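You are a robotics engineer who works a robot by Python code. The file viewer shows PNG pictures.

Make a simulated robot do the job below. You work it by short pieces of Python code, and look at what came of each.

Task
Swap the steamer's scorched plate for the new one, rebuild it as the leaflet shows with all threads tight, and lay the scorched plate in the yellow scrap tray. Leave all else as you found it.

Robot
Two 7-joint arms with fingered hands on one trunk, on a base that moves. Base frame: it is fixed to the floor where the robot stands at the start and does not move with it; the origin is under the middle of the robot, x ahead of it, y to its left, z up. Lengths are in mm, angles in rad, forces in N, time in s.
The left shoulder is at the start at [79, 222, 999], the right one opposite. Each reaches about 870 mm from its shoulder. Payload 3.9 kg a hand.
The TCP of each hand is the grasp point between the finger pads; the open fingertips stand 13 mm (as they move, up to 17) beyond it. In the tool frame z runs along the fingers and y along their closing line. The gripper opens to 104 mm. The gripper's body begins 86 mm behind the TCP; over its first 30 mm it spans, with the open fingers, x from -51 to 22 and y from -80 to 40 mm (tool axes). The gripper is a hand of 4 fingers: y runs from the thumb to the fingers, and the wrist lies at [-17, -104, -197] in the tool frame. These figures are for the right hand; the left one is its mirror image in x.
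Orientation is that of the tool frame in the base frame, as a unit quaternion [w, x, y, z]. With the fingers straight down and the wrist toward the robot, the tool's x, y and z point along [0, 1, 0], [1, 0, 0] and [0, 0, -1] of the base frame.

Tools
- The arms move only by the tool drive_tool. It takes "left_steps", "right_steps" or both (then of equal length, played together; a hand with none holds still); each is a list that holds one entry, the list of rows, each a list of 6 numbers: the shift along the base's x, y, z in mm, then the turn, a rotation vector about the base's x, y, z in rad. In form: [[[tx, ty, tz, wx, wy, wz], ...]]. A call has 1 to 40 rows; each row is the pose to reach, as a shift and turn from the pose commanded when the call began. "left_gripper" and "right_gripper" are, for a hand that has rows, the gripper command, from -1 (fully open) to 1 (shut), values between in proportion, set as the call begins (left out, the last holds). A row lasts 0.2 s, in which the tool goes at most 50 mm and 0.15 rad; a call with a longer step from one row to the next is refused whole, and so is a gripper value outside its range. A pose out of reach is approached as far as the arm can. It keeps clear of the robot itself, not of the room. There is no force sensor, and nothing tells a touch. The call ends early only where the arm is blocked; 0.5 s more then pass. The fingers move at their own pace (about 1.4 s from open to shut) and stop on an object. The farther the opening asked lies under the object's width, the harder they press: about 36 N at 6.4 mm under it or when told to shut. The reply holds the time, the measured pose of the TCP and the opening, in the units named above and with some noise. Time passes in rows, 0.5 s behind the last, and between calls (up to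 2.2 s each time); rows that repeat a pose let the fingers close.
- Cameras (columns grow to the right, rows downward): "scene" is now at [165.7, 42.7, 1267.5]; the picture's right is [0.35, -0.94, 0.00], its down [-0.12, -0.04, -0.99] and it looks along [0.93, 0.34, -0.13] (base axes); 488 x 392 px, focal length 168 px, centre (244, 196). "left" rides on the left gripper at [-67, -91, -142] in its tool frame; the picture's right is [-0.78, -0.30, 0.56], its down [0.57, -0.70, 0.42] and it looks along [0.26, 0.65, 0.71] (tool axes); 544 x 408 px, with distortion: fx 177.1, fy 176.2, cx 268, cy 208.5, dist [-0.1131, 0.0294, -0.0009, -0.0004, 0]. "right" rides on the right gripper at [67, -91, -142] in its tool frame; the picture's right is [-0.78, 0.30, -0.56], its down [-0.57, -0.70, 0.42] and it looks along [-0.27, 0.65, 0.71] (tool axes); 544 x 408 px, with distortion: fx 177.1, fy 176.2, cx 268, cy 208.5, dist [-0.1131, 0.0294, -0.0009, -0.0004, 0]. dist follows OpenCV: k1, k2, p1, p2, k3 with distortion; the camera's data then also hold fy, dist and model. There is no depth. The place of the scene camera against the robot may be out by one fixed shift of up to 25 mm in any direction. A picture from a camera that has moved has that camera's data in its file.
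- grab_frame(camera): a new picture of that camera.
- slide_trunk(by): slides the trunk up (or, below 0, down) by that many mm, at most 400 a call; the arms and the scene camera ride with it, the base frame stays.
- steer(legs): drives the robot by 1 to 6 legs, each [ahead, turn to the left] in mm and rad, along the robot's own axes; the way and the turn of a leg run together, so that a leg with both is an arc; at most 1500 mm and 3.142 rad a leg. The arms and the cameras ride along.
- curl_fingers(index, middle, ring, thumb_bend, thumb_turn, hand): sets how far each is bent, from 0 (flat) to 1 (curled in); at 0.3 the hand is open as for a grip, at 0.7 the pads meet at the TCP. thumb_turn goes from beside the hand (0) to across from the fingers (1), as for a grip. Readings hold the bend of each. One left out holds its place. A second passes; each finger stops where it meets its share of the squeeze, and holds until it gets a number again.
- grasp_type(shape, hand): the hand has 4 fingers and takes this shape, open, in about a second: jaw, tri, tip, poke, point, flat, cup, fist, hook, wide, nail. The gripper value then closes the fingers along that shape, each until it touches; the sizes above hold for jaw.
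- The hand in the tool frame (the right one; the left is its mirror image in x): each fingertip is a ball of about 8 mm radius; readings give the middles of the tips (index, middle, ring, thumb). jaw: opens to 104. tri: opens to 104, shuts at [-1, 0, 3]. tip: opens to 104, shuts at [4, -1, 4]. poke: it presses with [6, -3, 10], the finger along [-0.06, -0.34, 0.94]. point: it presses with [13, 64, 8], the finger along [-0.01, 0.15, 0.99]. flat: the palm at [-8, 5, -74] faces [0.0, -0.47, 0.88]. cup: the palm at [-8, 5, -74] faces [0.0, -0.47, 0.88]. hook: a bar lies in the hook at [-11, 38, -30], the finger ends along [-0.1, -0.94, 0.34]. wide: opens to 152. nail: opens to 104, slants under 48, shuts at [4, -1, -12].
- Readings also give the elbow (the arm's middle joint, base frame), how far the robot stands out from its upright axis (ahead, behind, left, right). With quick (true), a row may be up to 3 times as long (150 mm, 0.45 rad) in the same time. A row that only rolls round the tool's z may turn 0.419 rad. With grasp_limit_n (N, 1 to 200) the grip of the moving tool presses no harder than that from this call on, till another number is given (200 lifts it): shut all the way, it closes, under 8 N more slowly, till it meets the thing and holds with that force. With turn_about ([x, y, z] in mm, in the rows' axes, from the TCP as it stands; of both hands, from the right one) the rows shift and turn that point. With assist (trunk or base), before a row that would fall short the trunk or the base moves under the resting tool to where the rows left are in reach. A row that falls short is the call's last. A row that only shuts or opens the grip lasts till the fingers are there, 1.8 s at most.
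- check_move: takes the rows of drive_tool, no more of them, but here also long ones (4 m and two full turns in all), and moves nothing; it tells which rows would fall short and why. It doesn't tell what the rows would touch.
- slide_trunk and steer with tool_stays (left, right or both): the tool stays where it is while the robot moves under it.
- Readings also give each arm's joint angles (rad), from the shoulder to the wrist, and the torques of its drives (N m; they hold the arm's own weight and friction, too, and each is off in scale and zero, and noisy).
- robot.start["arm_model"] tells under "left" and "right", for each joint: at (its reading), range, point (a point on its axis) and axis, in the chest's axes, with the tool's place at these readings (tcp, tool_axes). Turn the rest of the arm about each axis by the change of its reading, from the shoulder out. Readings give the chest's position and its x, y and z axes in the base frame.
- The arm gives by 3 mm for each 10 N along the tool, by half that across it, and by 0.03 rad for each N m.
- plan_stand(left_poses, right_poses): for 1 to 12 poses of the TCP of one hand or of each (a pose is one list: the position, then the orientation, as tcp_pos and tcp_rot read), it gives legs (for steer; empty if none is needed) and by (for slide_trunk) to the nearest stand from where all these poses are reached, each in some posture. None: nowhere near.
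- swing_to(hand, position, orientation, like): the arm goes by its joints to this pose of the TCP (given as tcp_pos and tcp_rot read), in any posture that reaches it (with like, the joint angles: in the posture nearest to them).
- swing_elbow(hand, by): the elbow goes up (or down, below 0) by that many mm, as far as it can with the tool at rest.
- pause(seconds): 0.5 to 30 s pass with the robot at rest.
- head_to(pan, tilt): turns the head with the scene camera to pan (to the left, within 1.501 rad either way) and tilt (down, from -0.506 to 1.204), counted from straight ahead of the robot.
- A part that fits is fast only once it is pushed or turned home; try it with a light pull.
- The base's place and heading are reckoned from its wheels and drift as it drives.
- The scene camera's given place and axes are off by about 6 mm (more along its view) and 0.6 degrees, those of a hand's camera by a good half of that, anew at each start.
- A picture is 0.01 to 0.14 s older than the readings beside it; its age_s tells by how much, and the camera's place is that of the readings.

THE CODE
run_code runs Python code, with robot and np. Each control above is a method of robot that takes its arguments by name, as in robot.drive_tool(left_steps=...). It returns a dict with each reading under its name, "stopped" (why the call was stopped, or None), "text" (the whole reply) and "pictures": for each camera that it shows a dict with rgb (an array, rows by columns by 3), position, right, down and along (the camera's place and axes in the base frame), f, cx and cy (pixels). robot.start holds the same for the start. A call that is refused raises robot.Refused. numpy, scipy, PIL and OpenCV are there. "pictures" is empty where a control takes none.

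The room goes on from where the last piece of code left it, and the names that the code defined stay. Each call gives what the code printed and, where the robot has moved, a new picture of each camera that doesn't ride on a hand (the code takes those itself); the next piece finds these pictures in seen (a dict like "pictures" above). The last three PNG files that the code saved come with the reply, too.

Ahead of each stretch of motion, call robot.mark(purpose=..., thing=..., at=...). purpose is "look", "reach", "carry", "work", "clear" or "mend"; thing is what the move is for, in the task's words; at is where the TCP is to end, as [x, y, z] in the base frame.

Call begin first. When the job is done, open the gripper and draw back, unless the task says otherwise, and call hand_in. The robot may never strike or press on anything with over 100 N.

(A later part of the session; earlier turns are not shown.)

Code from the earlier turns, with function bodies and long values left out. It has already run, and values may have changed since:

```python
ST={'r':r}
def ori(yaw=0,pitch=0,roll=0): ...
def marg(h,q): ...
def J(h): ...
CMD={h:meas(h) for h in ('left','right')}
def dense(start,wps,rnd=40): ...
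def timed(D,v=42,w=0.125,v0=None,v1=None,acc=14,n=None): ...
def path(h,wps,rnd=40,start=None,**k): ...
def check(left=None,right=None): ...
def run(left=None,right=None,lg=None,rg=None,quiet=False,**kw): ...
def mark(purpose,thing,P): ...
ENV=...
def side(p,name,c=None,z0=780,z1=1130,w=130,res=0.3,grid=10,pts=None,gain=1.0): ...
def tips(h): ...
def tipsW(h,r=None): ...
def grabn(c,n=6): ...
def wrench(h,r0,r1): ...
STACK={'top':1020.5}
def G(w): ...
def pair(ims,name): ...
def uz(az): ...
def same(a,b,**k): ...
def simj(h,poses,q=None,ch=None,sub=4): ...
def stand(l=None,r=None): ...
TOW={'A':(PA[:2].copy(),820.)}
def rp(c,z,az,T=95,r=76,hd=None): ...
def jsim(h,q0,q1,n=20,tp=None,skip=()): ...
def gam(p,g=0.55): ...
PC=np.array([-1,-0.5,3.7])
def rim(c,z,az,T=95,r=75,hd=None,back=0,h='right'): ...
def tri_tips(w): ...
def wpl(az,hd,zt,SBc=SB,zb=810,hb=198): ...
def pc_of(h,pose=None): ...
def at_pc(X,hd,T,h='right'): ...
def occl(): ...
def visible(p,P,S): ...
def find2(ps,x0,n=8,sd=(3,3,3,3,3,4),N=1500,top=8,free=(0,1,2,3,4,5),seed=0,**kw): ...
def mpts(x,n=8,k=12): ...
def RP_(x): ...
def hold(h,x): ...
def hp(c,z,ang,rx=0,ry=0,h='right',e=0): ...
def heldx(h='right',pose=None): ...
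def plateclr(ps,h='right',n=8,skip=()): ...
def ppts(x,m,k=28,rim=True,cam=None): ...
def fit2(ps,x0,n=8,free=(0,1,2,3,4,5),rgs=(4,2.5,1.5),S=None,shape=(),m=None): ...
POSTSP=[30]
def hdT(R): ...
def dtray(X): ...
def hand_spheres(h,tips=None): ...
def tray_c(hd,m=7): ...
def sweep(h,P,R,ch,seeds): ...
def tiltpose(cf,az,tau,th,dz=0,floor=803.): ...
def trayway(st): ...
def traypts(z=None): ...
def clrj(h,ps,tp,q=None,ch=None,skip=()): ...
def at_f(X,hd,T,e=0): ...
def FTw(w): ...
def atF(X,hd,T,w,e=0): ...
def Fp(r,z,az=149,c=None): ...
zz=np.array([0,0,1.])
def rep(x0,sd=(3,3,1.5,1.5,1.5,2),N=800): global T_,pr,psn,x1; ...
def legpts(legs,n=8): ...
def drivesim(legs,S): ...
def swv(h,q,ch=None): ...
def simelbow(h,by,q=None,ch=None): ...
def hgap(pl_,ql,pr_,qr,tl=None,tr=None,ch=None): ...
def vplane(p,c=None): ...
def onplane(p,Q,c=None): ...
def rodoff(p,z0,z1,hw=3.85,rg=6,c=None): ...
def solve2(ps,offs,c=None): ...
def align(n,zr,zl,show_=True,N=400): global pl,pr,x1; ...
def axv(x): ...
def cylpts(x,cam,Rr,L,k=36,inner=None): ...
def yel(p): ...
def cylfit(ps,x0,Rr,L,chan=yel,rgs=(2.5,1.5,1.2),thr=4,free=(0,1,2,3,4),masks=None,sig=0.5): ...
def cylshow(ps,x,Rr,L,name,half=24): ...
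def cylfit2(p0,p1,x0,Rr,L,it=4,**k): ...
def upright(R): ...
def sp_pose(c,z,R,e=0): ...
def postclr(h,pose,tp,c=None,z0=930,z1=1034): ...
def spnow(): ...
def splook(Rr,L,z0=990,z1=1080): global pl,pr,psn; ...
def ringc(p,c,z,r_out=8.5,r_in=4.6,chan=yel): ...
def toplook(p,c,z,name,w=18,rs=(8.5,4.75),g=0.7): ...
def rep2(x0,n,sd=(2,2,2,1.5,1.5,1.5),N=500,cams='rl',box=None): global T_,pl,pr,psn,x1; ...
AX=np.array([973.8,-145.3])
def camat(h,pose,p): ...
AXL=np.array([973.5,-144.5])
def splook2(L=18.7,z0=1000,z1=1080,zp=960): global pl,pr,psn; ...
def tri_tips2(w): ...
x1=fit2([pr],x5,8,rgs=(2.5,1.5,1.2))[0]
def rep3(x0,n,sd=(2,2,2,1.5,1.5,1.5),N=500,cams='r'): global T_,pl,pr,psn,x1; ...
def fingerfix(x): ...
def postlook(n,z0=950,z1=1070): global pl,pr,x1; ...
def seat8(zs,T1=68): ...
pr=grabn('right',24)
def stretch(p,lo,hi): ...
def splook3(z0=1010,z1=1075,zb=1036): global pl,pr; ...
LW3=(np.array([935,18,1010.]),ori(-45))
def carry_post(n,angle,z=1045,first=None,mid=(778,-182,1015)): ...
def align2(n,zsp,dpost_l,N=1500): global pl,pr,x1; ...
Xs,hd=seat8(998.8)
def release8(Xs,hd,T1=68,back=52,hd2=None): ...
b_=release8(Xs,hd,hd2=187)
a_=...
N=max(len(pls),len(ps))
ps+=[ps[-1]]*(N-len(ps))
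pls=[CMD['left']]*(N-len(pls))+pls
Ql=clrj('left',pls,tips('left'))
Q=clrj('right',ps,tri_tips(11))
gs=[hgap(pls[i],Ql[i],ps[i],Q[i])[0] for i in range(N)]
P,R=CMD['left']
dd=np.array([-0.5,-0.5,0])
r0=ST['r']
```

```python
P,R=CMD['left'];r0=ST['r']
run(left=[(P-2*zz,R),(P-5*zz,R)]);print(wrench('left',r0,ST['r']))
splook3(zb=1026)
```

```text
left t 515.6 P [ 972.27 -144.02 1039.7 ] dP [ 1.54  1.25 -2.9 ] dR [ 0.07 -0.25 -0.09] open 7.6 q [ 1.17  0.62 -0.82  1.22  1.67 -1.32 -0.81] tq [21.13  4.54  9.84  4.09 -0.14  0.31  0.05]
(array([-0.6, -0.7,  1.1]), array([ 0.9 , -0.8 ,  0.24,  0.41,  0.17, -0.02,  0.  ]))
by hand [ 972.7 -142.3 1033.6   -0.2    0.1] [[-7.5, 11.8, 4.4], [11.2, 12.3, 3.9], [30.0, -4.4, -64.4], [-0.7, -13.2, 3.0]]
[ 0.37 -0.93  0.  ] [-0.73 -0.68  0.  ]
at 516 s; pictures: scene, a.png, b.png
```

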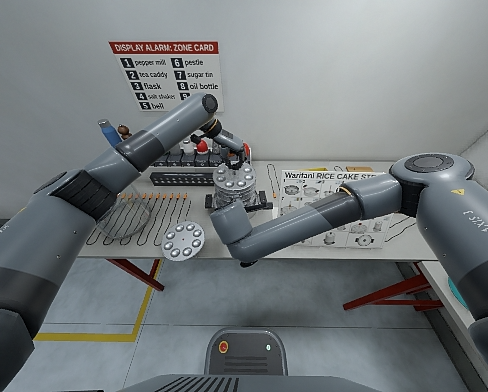

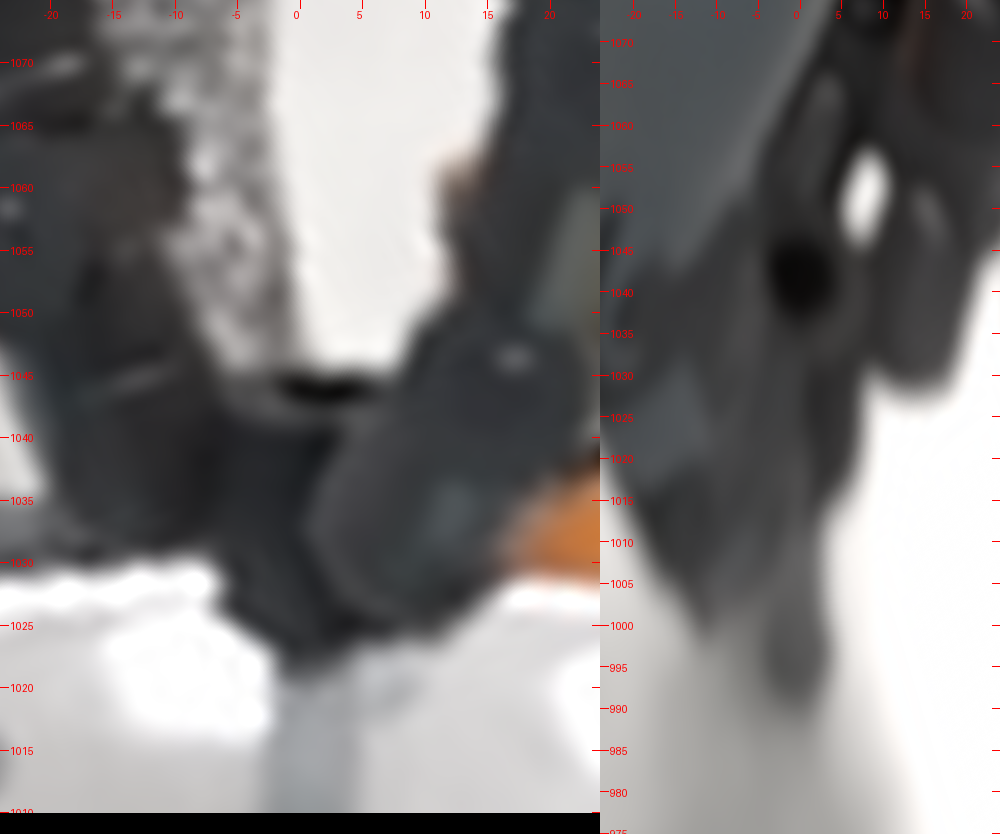

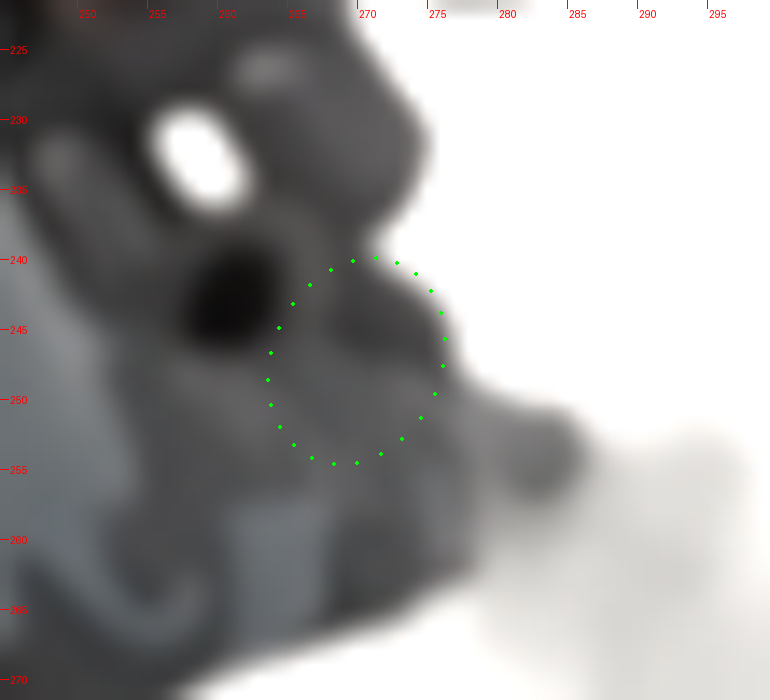

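```python
P,R=CMD['left'];r0=ST['r']
ps=path('left',[(P+[-0.3,0.5,-24.5],R)],v=12,v0=4,v1=3,acc=5)
run(left=ps);print(wrench('left',r0,ST['r']))
splook3(z0=985,z1=1050,zb=999)
psn=grabn('scene',8)
x7,inf=find2([psn,pr],[778,55.5,820.5,0,0,74],8,sd=(3,3,1,1,1,2),N=800,top=5);print(x7.round(1),inf)
x7s,inf=find2([psn],[778,55.5,820.5,0,0,74],8,sd=(3,3,0,0,0,2),N=600,free=(0,1,5),top=5);print(x7s.round(1),inf)
```

```text
left t 516.9 P [ 969.76 -143.97 1015.7 ] dP [-0.67  0.8  -2.4 ] dR [ 0.07 -0.25 -0.09] open 7.6 q [ 1.14  0.61 -0.83  1.21  1.65 -1.29 -0.83] tq [20.52  4.56  9.56  5.04 -0.02  0.28  0.08]
(array([-0.6, -0.4, -0.4]), array([-0.61,  0.02, -0.28,  0.95,  0.12, -0.03,  0.03]))
by hand [ 970.2 -142.3 1009.6   -0.2    0.1] [[-7.5, 11.8, 4.4], [11.2, 12.3, 3.9], [30.0, -4.4, -64.4], [-0.7, -13.2, 3.0]]
[ 0.37 -0.93  0.  ] [-0.73 -0.68  0.  ]
[784.3  62.1 806.9  -1.2  -0.1  74.5] {'med': 0.21, 'n': 279, 'good': 222, 'spread': np.float64(0.6)}
[778.3  57.2 820.5   0.    0.   74.7] {'med': 0.19, 'n': 249, 'good': 190, 'spread': np.float64(0.1)}
at 517 s; pictures: scene, a.png, b.png
```

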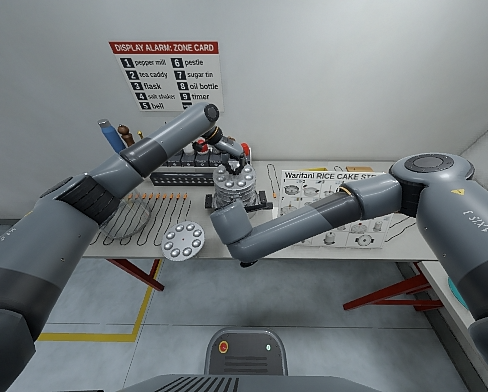

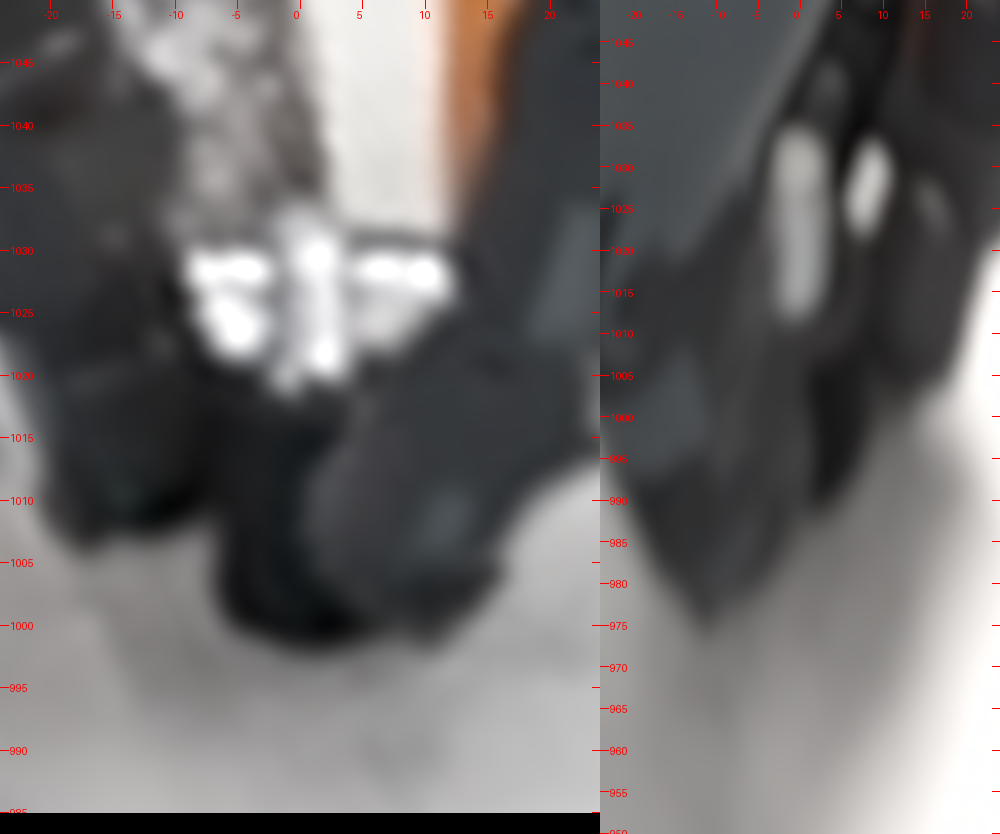

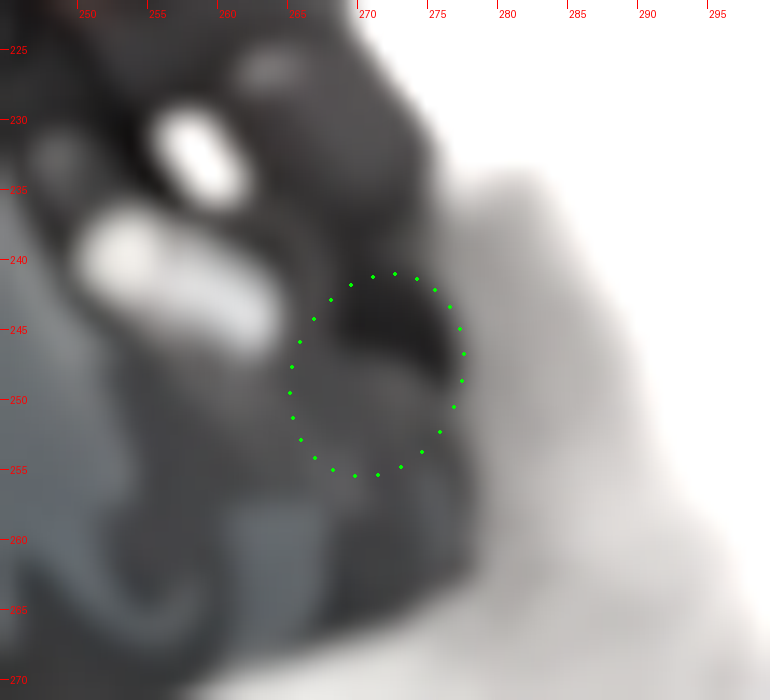

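```python
x7=np.array([778,56.3,820.5,0,0,74.6]);TOW['A']=(x7[:2].copy(),821.)
P,R=CMD['left']
mark('clear','black spacer',LW3[0])
run(left=[(P-0.5*zz,R),(P,R),(P+0.5*zz,R)],lg=G(36),grasp_limit_n=10);print(ST['r']['left_fingertips'])
POSTSP[0]=20
LW3=(np.array([945,25,1020.]),ori(-48))
a_=dense(CMD['left'],[(P+[0,0,48],R,12),(np.array([960,-50,1062.]),ori(-68)),LW3],30)
for hd_ in (187,195,203):
    pin=np.r_[x7[:2],821.5]+75.5*uz(187.1)
    pre=at_pc(pin+33*uz(hd_),hd_,86);ins=at_pc(pin,hd_,86)
    b_=dense(CMD['right'],[at_pc((740,-120,975),190,84),at_pc((655,10,880),hd_-2,86),pre],50)
    pls,ps=same(a_,b_,v=38)
    Ql=clrj('left',pls,tri_tips2(36));Q=clrj('right',ps+[ins],tri_tips(18),skip=())
    print(hd_,len(ps),[hgap(pls[i],Ql[i],ps[i],Q[i])[0] for i in range(len(ps))],round(min(marg('right',q) for q in Q),2),check(left=pls+[pls[-1]],right=ps+[ins])[:150])
```

```text
left t 518.6 P [ 970.1  -144.68 1017.4 ] dP [-0.33  0.1  -1.2 ] dR [-0.02 -0.11 -0.2 ] open 36.3 q [ 1.14  0.61 -0.83  1.22  1.65 -1.29 -0.83] tq [20.22  5.79  9.5   4.28 -0.36  0.25  0.08]
[[-8.8, 26.0, 4.2], [11.2, 25.9, 4.3], [29.5, -6.8, -54.2], [1.4, -27.3, 2.3]]
least-motion 0.1 [ 0.82  1.1  -0.72  1.7   1.47 -1.04 -0.23] {'stack': (21, 0, 0), 'post': (12, 6, 0)}
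least-motion 0.2 [ 1.07 -0.37 -2.07  1.14  0.34 -1.41 -0.93] {'bench': (4, 0, 11), 'stack': (54, 18, 0), 'pileA': (-11, 6, 11)}
187 11 [124, 152, 149, 148, 146, 145, 146, 153, 170, 188, 199] 0.02 right hand would fall short: row 9, 10, 11, 12 (row 9: the arm would meet the robot's body; short by 10.0 mm and 0.0 rad; the last pose is in reach wi
least-motion 0.1 [ 0.82  1.1  -0.72  1.7   1.47 -1.04 -0.23] {'stack': (21, 0, 0), 'post': (12, 6, 0)}
least-motion 0.2 [ 1.11 -0.28 -2.08  1.26  0.26 -1.34 -0.96] {'bench': (3, 0, 11), 'stack': (54, 18, 0), 'pileA': (-11, 6, 11)}
195 11 [124, 153, 149, 151, 152, 154, 158, 165, 181, 200, 210] 0.12 right hand would fall short: row 11, 12 (row 11: the arm would meet the robot's body; short by 4.0 mm and 0.0 rad; the last pose is in reach with the 
least-motion 0.1 [ 0.82  1.1  -0.72  1.7   1.47 -1.04 -0.23] {'stack': (21, 0, 0), 'post': (12, 6, 0)}
least-motion 0.2 [ 1.14 -0.19 -2.1   1.36  0.18 -1.26 -1.  ] {'bench': (2, 0, 11), 'stack': (54, 18, 0), 'pileA': (-11, 6, 11)}
203 11 [123, 153, 150, 153, 158, 164, 170, 178, 195, 213, 224] 0.21 every row is in reach
left fingertips at the last pose, as now bent (base frame): [[868.0, 398.0, 1015.0], [876.0, 417.0, 1015.0], [854.0, 447.0, 1073
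at 519 s; pictures: scene
```

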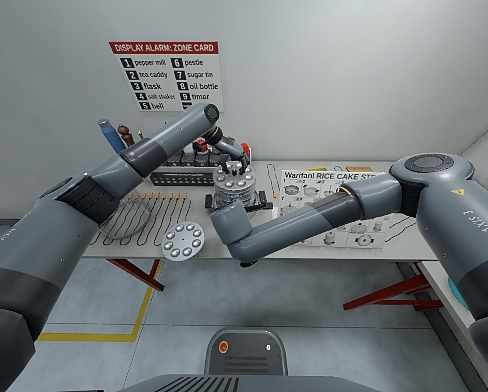

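```python
hd7=204;pin=np.r_[x7[:2],821.5]+76.5*uz(187.1)
pre=at_pc(pin+33*uz(hd7),hd7,82);ins=at_pc(pin,hd7,82)
b_=dense(CMD['right'],[at_pc((740,-120,975),191,82),at_pc((660,5,880),hd7-1,82),pre],50)
pls,ps=same(a_,b_,v=38)
Q=clrj('right',ps,tri_tips(11));t=check(left=pls+[pls[-1]],right=ps+[ins]);assert 'every row' in t,t
mark('reach','plate 7 of the steamer',ins[0])
run(left=pls,right=ps)
rep3(x7,8,cams='rs')
pl0=grabn('left',20);print(rodoff(pl0,1001,1012,8.0))
side(gam(pl0,.8),'b.png',c=AX,z0=970,z1=1060,w=40,res=0.11)
```

```text
least-motion 0.2 [ 1.14 -0.15 -2.08  1.5   0.21 -1.31 -1.02] {'bench': (34, 0, 10), 'stack': (53, 18, 0), 'pileA': (16, 0, 10)}
left t 521.2 P [ 946.18   26.26 1020.  ] dP [ 1.18  1.26 -0.  ] dR [-0.21 -0.15 -0.31] open 36.3 q [ 0.82  1.11 -0.73  1.69  1.49 -1.04 -0.24] tq [17.14  7.63 11.18  2.55 -0.92  0.4   0.05]
right t 521.2 P [669.69  32.92 822.6 ] dP [0.75 1.93 1.08] dR [ 0.01 -0.36 -0.3 ] open 10.7 q [ 0.95 -0.11 -1.97  1.46  0.06 -1.34 -1.19] tq [ 8.84 -4.4   6.02  5.28 -1.35 -0.19 -0.03]
err [0.8 1.9 1.1] [203.7  82.3] [[675.5, 26.5, 808.4], [666.8, 44.2, 809.9], [609.4, 39.5, 836.3], [673.8, 35.0, 835.6]] [[8.2, 13.7, 4.6], [-11.5, 12.3, 3.6], [-30.2, -6.6, -53.9], [-0.2, -13.5, 2.8]]
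rs [777.1  55.9 823.4   0.    1.2  75. ] {'med': 0.28, 'n': 448, 'good': 299, 'spread': np.float64(0.1)}
r [105.4 110.5 168.7 105.6] az [121.2 111.  110.5 116.4] z [-17.2 -15.9   9.3  10. ]
-0.1
at 521 s; pictures: scene, a.png, b.png
```

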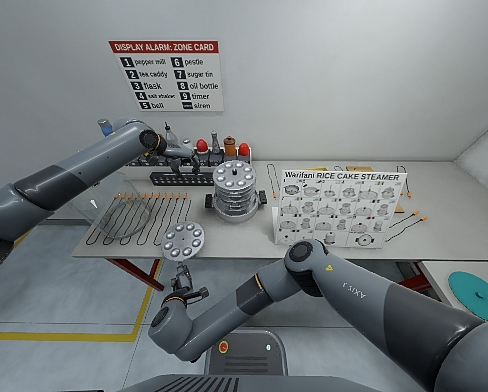

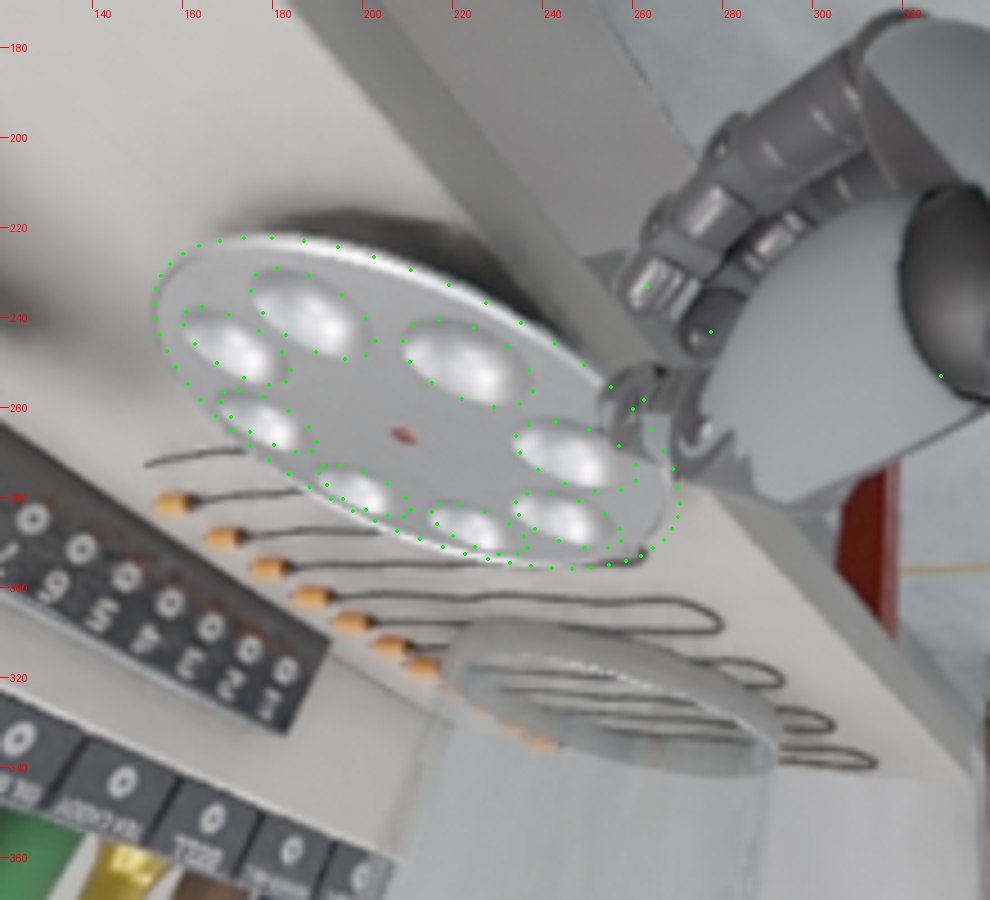

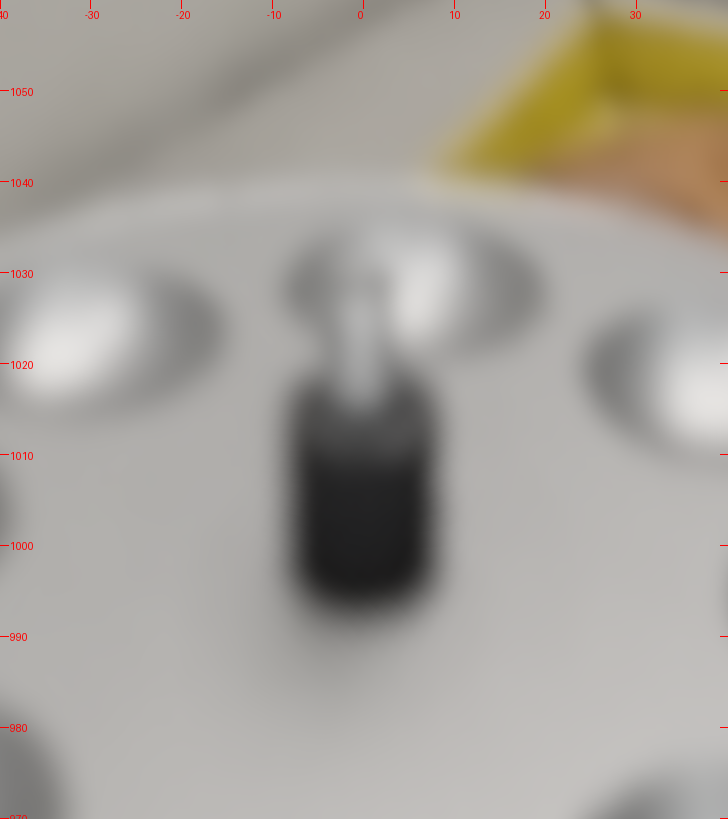

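```python
import inspect
print(ENV.keys(),PC)
pr=grabn('right',8);pl=grabn('left',8);psn=grabn('scene',6)
from PIL import Image
Image.fromarray(np.clip(gam(pr)['rgb'] if isinstance(gam(pr),dict) else gam(pr),0,255).astype('uint8')).resize((1088,816)).save('a.png')
Image.fromarray(np.clip(psn['rgb'],0,255).astype('uint8')).resize((976,784)).save('b.png')
```

```text
dict_keys(['bench', 'side', 'wall', 'leaflet', 'leafback', 'shelf', 'pot', 'dome', 'stack', 'post', 'pileA', 'sp', 'tray', 'orange']) [-1.  -0.5  3.7]
at 521 s; pictures: a.png, b.png
```

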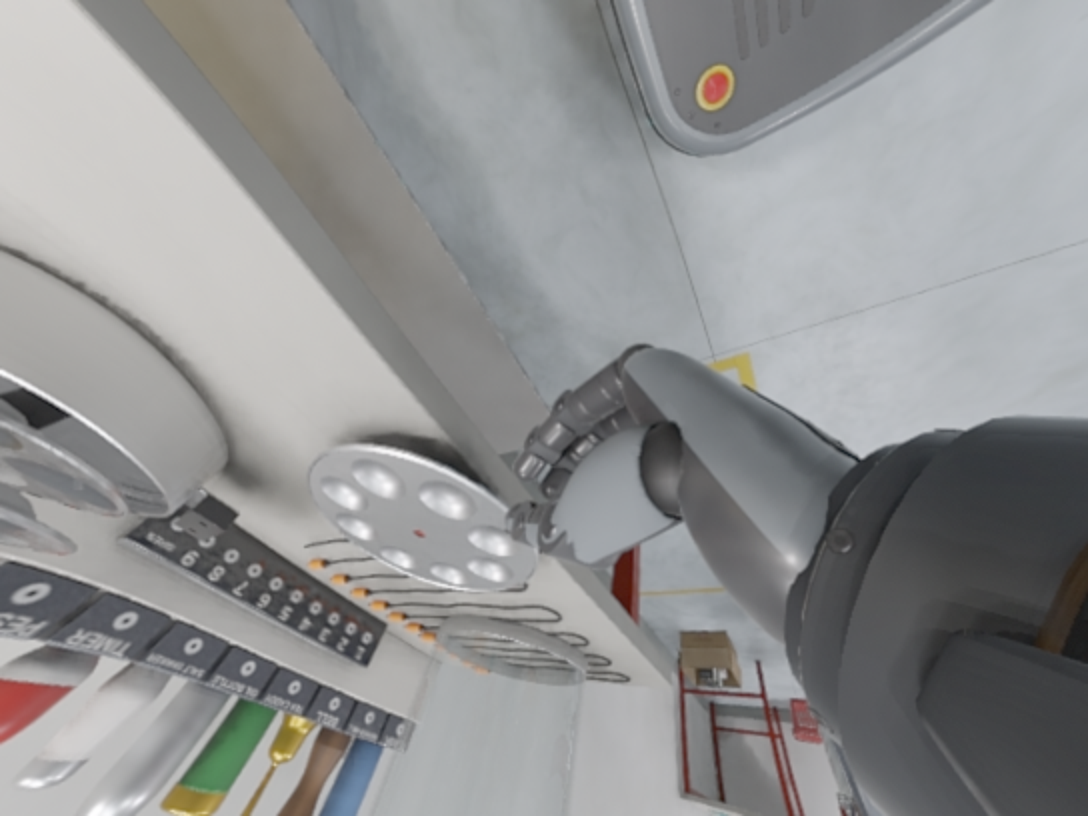

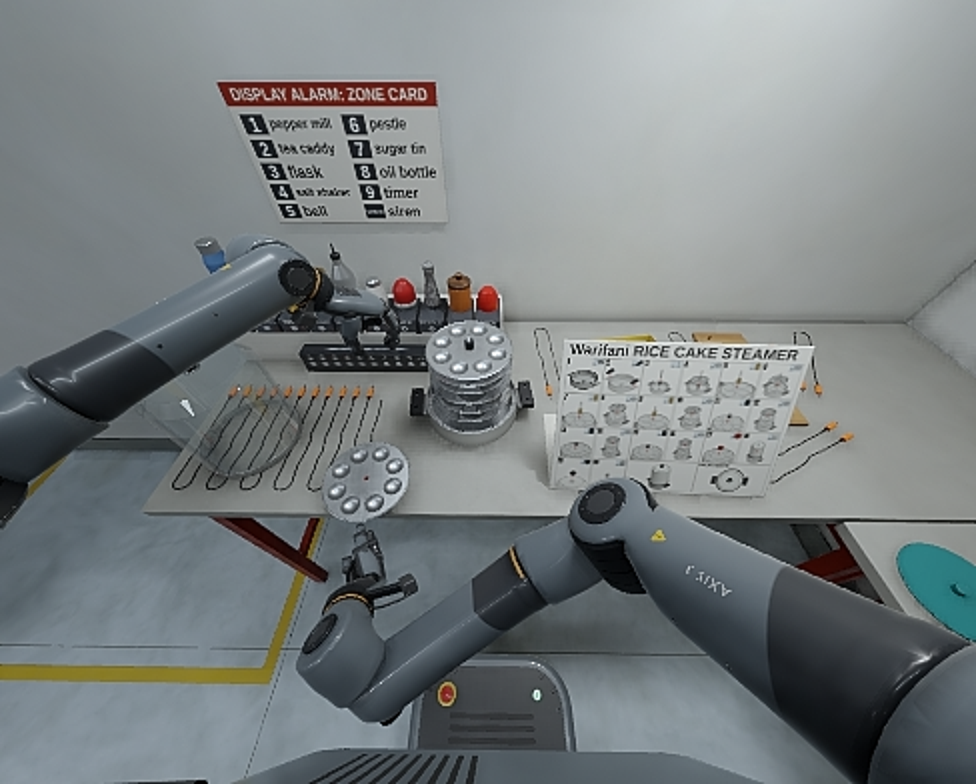

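```python
ins2=(ins[0]+[0,0,-0.8],ins[1])
ps=path('right',[ins2],v=12,v0=6,v1=3);print(len(ps),check(right=ps)[:40])
mark('reach','top plate of the steamer',ins2[0])
r0=ST['r'];run(right=ps);print(wrench('right',r0,ST['r']))
rep3(x7,8,cams='rs')
```

```text
4 every row is in reach
right fingertips a
right t 522.5 P [697.78  45.23 818.2 ] dP [-1.3   0.82 -2.52] dR [ 0.01 -0.13 -0.16] open 10.7 q [ 0.85 -0.11 -1.87  1.35 -0.01 -1.27 -1.32] tq [ 9.04 -5.2   5.7   5.21 -1.32 -0.12  0.02]
(array([-0.6,  0.1,  0.2]), array([ 0.2 , -0.8 , -0.32, -0.07,  0.03,  0.07,  0.05]))
err [-1.3  0.8 -2.5] [203.8  82.1] [[703.5, 38.8, 804.0], [694.9, 56.5, 805.5], [637.6, 51.6, 832.1], [701.9, 47.3, 831.2]] [[8.2, 13.7, 4.6], [-11.5, 12.3, 3.6], [-30.2, -6.6, -53.9], [-0.2, -13.5, 2.8]]
rs [777.8  56.3 822.3   0.    0.6  74.7] {'med': 0.24, 'n': 440, 'good': 313, 'spread': np.float64(0.3)}
r [ 76.1  82.8 140.4  76.5] az [118.6 105.2 107.2 112.1] z [-19.1 -17.7   8.3   8.1]
at 522 s; pictures: scene, a.png
```

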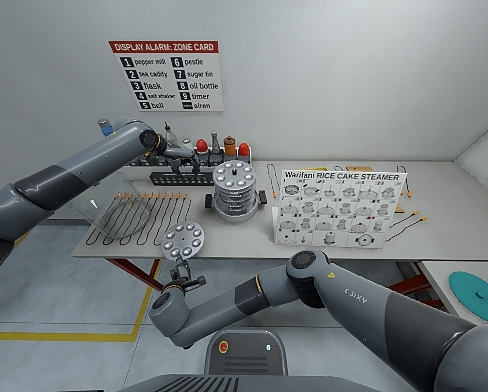

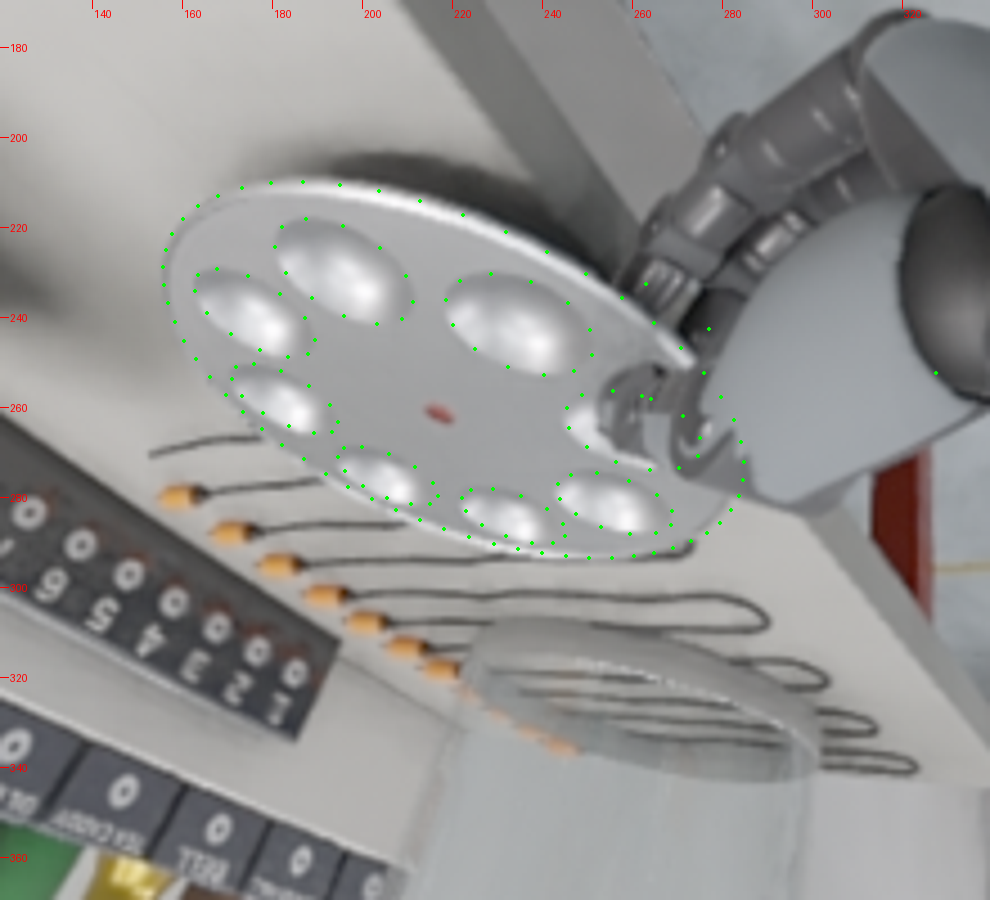

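```python
P,R=CMD['right'];p1=(P+[0.5,0,3.0],R)
run(right=[(P+[0.3,0,2.0],R),p1,p1],rg=1,grasp_limit_n=8);print(ST['r']['right_fingertips'],tipsW('right').round(1))
rep3(x7,8,cams='rs')
```

```text
right t 523.6 P [699.51  45.65 821.9 ] dP [-0.07  1.24 -1.82] dR [-0.   -0.25 -0.41] open 0.0 q [ 0.81 -0.1  -1.83  1.35 -0.05 -1.27 -1.37] tq [ 9.13 -6.66  5.23  5.83 -1.3  -0.13  0.02]
[[7.6, 7.1, 4.8], [-11.2, 6.8, 4.4], [-30.3, -7.0, -57.9], [-0.3, -6.6, 2.5]] [[706.   40.2 814.2]
 [698.2  57.3 814.5]
 [635.7  50.9 836.6]
 [702.5  47.3 828.1]]
err [-0.1  1.2 -1.8] [203.6  82.2] [[706.0, 40.2, 814.2], [698.2, 57.3, 814.5], [635.7, 50.9, 836.6], [702.5, 47.3, 828.1]] [[7.6, 7.1, 4.8], [-11.2, 6.8, 4.4], [-30.3, -7.0, -57.9], [-0.3, -6.6, 2.5]]
rs [779.1  56.1 820.9   0.8   1.5  73.9] {'med': 0.23, 'n': 431, 'good': 321}
r [ 74.6  80.7 143.9  77.3] az [118.5 105.3 108.1 112.5] z [-8.4 -8.5 12.   5.3]
at 524 s; pictures: scene, a.png
```

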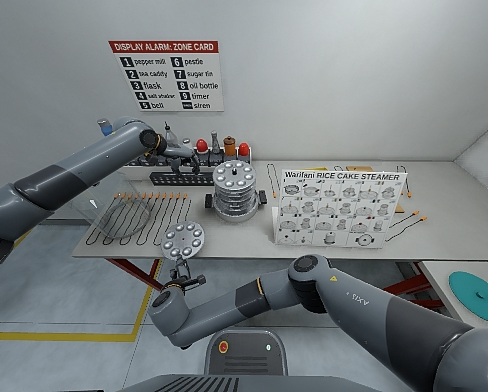

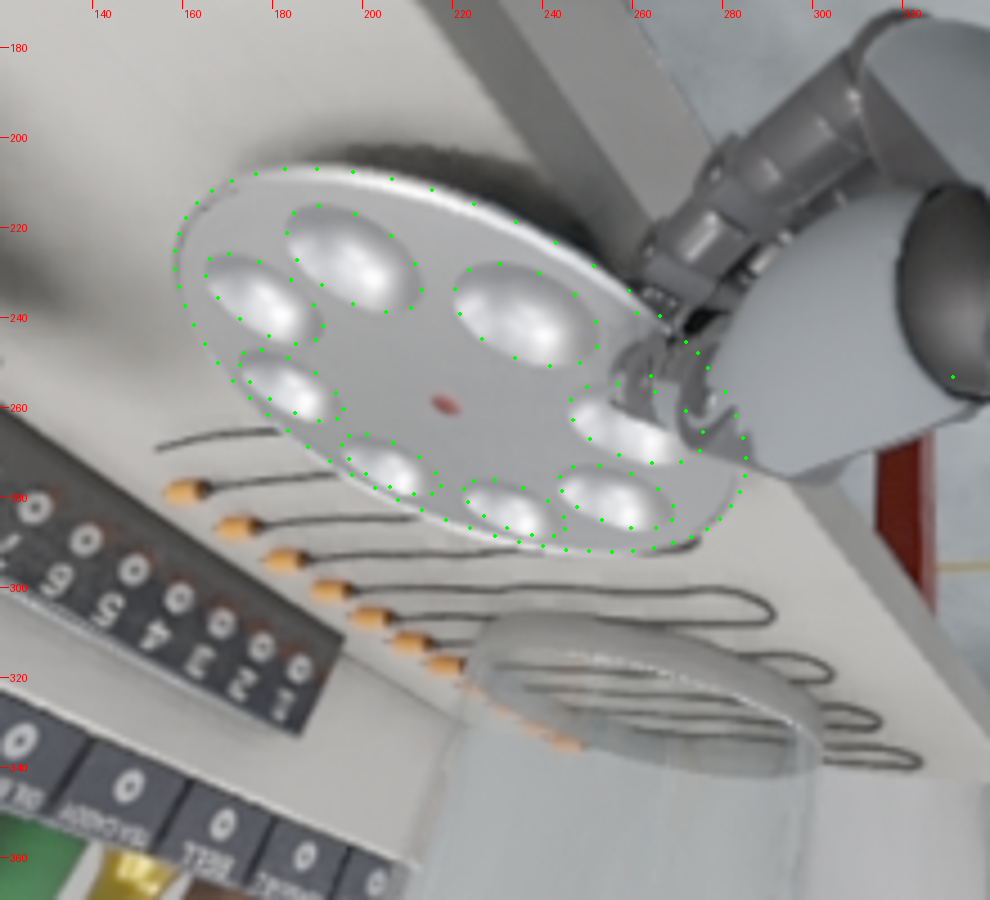

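```python
hold('right',x1)
P,R=CMD['right'];ps=[(P+[0,0,1],R)]+path('right',[(P+[0,0,30],R)],v=12,v0=4,v1=8,start=(P+[0,0,1],R))
mark('carry','top plate of the steamer',ps[-1][0]);print(check(right=ps)[:30])
run(right=ps,rg=1,grasp_limit_n=36)
print(heldx().round(1))
rep3(heldx(),8,sd=(2,2,3,2.5,3,2),N=1200,cams='rs')
```

```text
every row is in reach
right fi
right t 525.0 P [699.83  44.18 853.4 ] dP [ 0.25 -0.23 -0.32] dR [-0.05  0.04 -0.23] open 0.0 q [ 0.76 -0.07 -1.74  1.45 -0.08 -1.34 -1.47] tq [ 9.09 -6.98  5.56  6.48 -1.76 -0.14 -0.01]
[779.4  54.9 852.    0.8   1.8  74.1]
err [ 0.2 -0.2 -0.3] [203.8  81.9] [[706.3, 38.7, 845.7], [697.3, 54.9, 848.4], [629.8, 45.5, 867.0], [702.1, 45.5, 860.1]] [[7.6, 7.1, 4.8], [-10.8, 4.7, 2.7], [-29.4, -4.6, -64.8], [-0.3, -7.0, 1.6]]
rs [774.1  54.8 844.2   2.2  10.4  74.8] {'med': 0.27, 'n': 427, 'good': 304}
r [ 68.9  76.2 146.3  74.3] az [118.6 105.  108.5 111.9] z [-10.2  -9.8  -3.3   3. ]
at 525 s; pictures: scene, a.png
```

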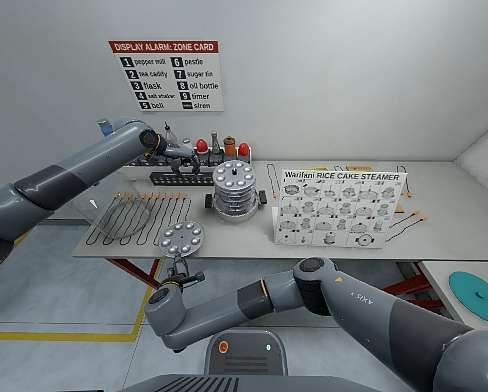

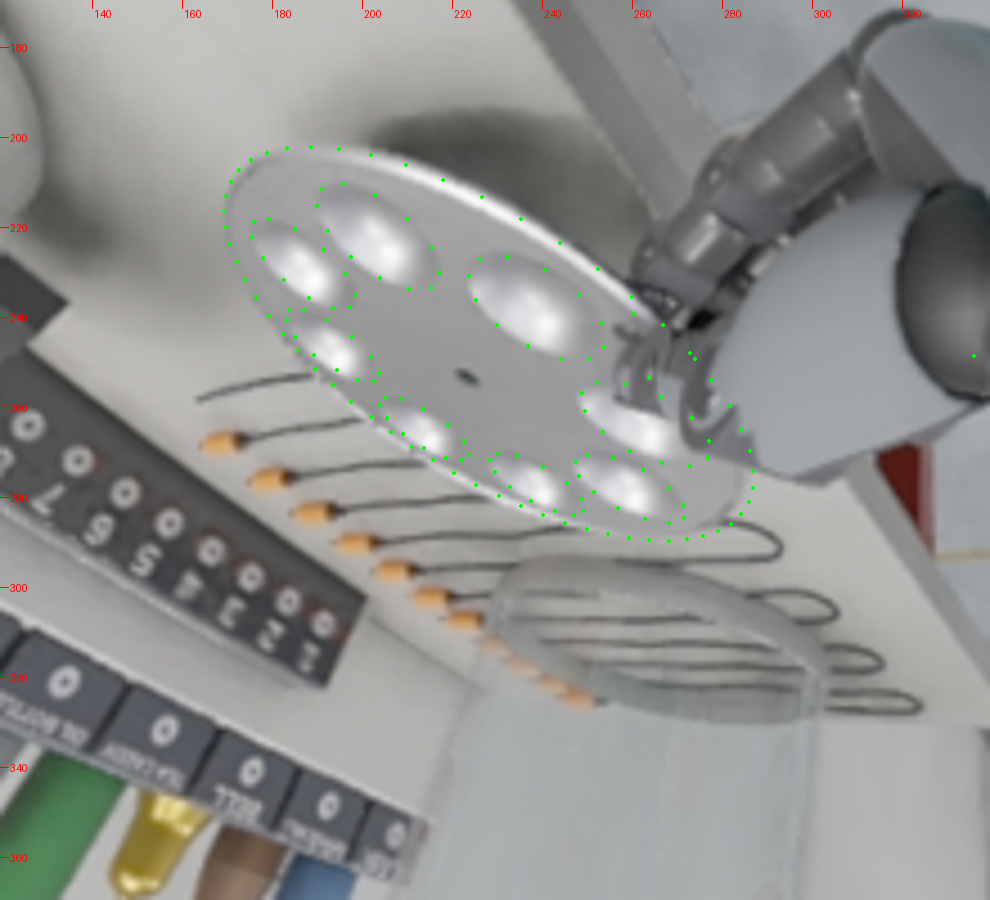

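```python
d=x1[:3]-pr['position'];d/=np.linalg.norm(d);xh=x1.copy();xh[:3]+=5.5*d;print(xh.round(1))
hold('right',xh)
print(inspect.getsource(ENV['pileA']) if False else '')
first=[hp((776,48),885,72),hp((765,-60),950,66)]
ps,c=carry_post(8,51,z=1045,first=first,mid=(778,-170,1015))
Q,_=simj('right',ps)
print([hgap(CMD['left'],J('left'),p,q)[0] for p,q in zip(ps,Q)])
for p in ps: print(heldx('right',p).round(0),np.round(hdT(p[1])))
```

```text
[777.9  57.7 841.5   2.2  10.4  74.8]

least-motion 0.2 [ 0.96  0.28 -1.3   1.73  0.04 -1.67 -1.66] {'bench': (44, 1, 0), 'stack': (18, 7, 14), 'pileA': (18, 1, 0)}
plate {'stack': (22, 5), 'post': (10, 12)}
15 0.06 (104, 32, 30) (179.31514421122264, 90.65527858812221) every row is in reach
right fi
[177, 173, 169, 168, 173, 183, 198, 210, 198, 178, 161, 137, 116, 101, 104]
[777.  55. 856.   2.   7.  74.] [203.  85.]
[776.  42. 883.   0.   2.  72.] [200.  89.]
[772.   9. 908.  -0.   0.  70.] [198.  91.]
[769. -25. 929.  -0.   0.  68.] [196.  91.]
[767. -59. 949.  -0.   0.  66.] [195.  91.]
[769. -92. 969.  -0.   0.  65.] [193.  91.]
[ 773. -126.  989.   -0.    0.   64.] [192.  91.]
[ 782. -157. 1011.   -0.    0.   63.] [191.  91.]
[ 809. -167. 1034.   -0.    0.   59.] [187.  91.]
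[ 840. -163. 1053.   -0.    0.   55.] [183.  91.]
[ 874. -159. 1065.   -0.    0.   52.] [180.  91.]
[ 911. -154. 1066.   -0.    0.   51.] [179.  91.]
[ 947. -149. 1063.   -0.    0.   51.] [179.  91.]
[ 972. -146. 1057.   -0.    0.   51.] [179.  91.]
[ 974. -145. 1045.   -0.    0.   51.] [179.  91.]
at 525 s; pictures: scene
```

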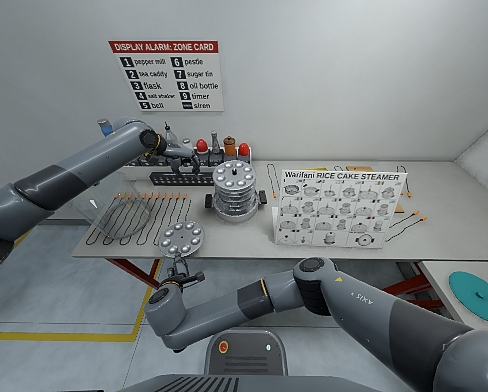

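```python
print([round(marg('right',q),2) for q in Q])
mark('carry','top plate of the steamer',ps[-1][0])
run(right=ps)
d=align(8,(1022,1031),(1022,1031),N=1500)
```

```text
[0.32, 0.31, 0.38, 0.32, 0.24, 0.19, 0.16, 0.13, 0.09, 0.06, 0.08, 0.15, 0.25, 0.31, 0.34]
right t 529.0 P [ 895.31 -124.24 1043.6 ] dP [-0.93  1.09  0.51] dR [-0.14 -0.01 -0.35] open 0.0 q [ 1.28  0.39 -1.56  1.8   0.34 -1.61 -1.36] tq [15.52  2.29  8.46  3.36 -1.68 -0.28 -0.08]
plate [ 973.6 -146.2 1041.3    0.8    0.7   51.2] {'med': 0.46, 'n': 409, 'good': 220, 'spread': np.float64(1.4)}
right hole 2.17 1042.6 post -0.85 {'med': 0.28, 'n': 214, 'good': 166}
left hole 0.91 1041.1 post -5.15 {'med': 0.36, 'n': 238, 'good': 151}
shift needed [4.67 3.89]
at 529 s; pictures: scene, a.png
```

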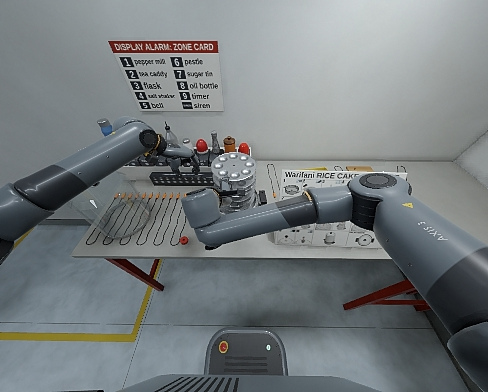

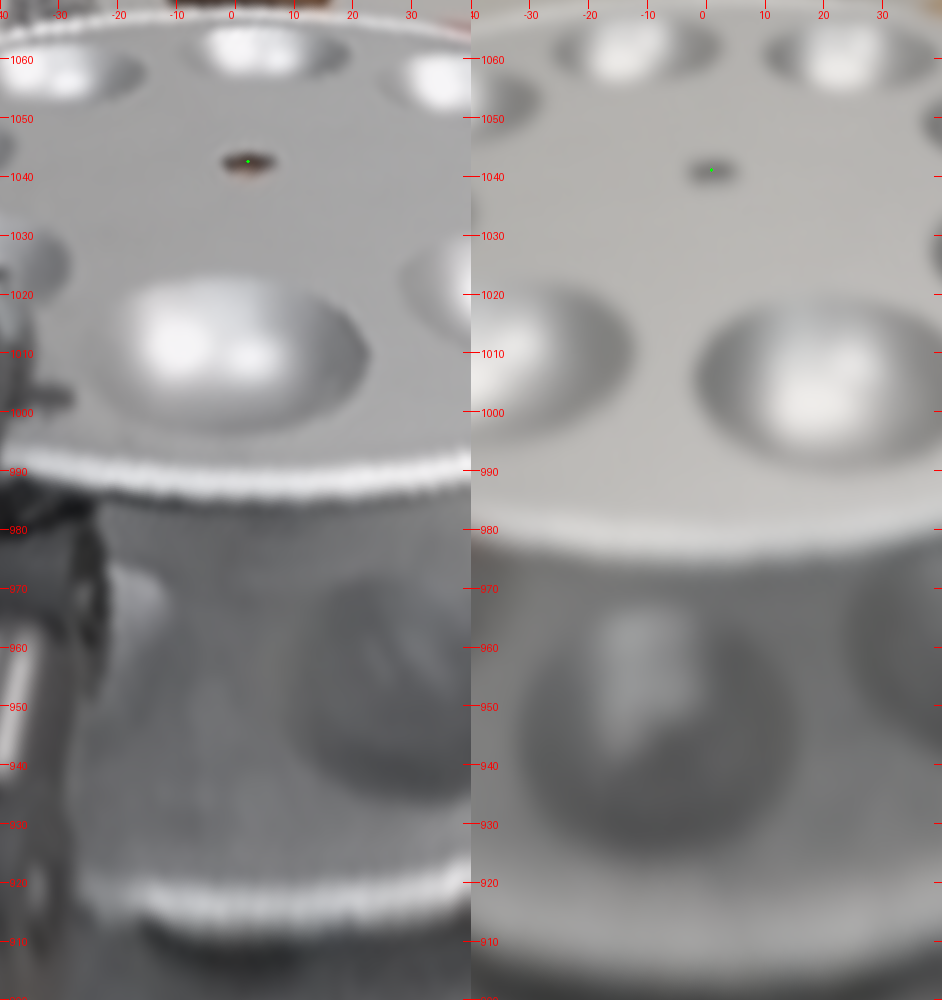

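```python
d=solve2([pr,pl],[0.45-2.2,-0.3-1.05]);print(d.round(2),vplane(pr)[1].round(2),vplane(pl)[1].round(2))
P,R=CMD['right'];p1=P+np.r_[d,0]
ps=[(p1+[0,0,-2],R),(p1+[0,0,-3.5],R)]
print(check(right=ps)[:30]);mark('carry','top plate of the steamer',ps[-1][0]);run(right=ps)
hold('right',x1) if False else None
d=align(8,(1022,1031),(1022,1031),N=1500)
```

```text
[0.34 1.84] [ 0.17 -0.98  0.  ] [-0.81 -0.59  0.  ]
every row is in reach
right fi
right t 529.8 P [ 898.11 -123.65 1039.3 ] dP [ 1.54 -0.16 -0.29] dR [ 0.04  0.02 -0.17] open 0.0 q [ 1.28  0.38 -1.57  1.78  0.34 -1.61 -1.36] tq [15.09  1.58  8.19  2.71 -1.75 -0.31 -0.03]
plate [ 975.4 -143.6 1038.6    0.5    0.8   51.6] {'med': 0.5, 'n': 380, 'good': 191, 'spread': np.float64(1.2)}
right hole -1.16 1040.3 post 3.45 {'med': 0.33, 'n': 222, 'good': 144}
left hole -1.03 1037.1 post -1.55 {'med': 0.36, 'n': 237, 'good': 148}
shift needed [ 3.6  -4.08]
at 530 s; pictures: scene, a.png
```

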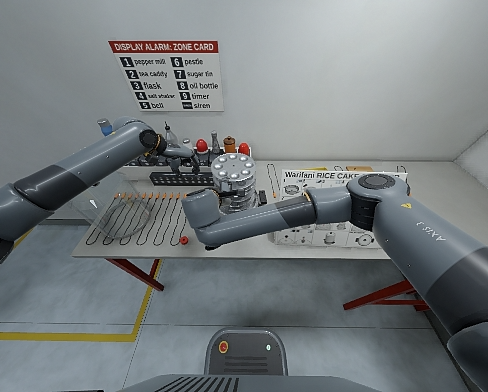

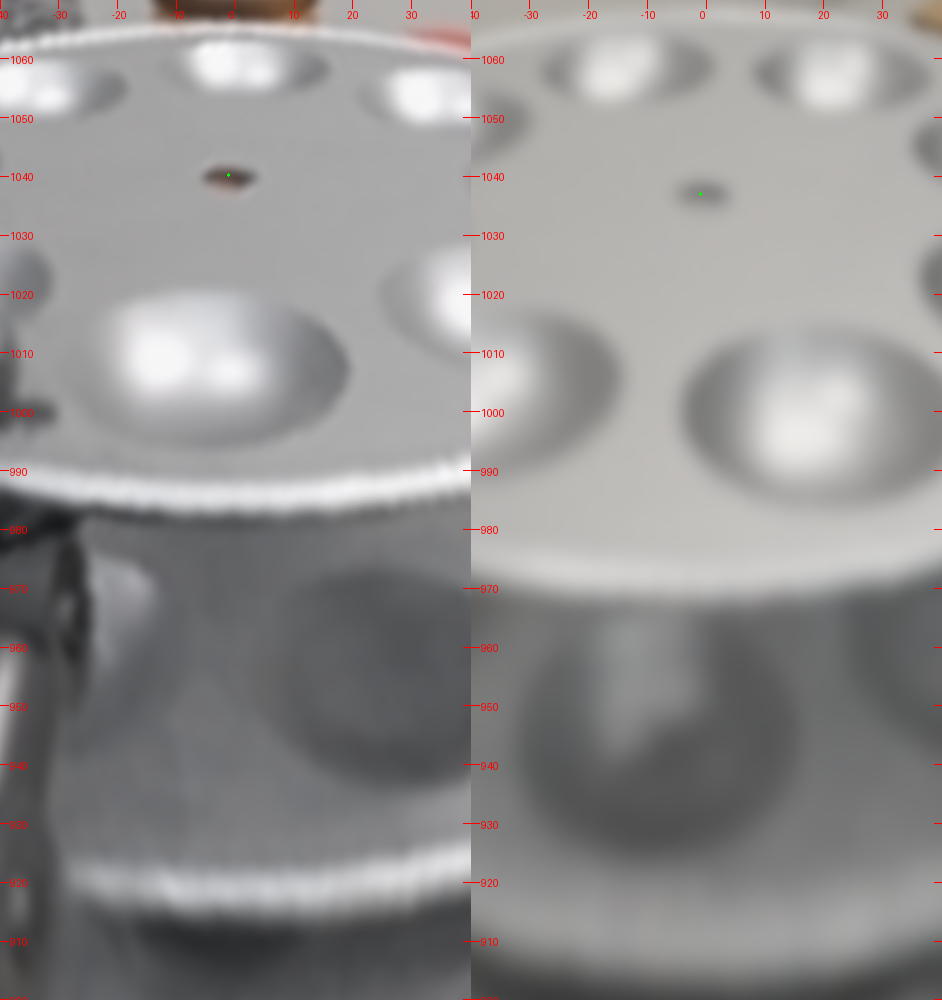

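```python
pair([side(gam(p,0.8),None,c=AX,z0=880,z1=1080,w=115,res=0.25,pts=[x1[:3]]) for p in (pr,)],'a.png')
pair([side(gam(p,0.8),None,c=AX,z0=880,z1=1080,w=115,res=0.25,pts=[x1[:3]]) for p in (pl,)],'b.png')
```

```text
at 530 s; pictures: a.png, b.png
```

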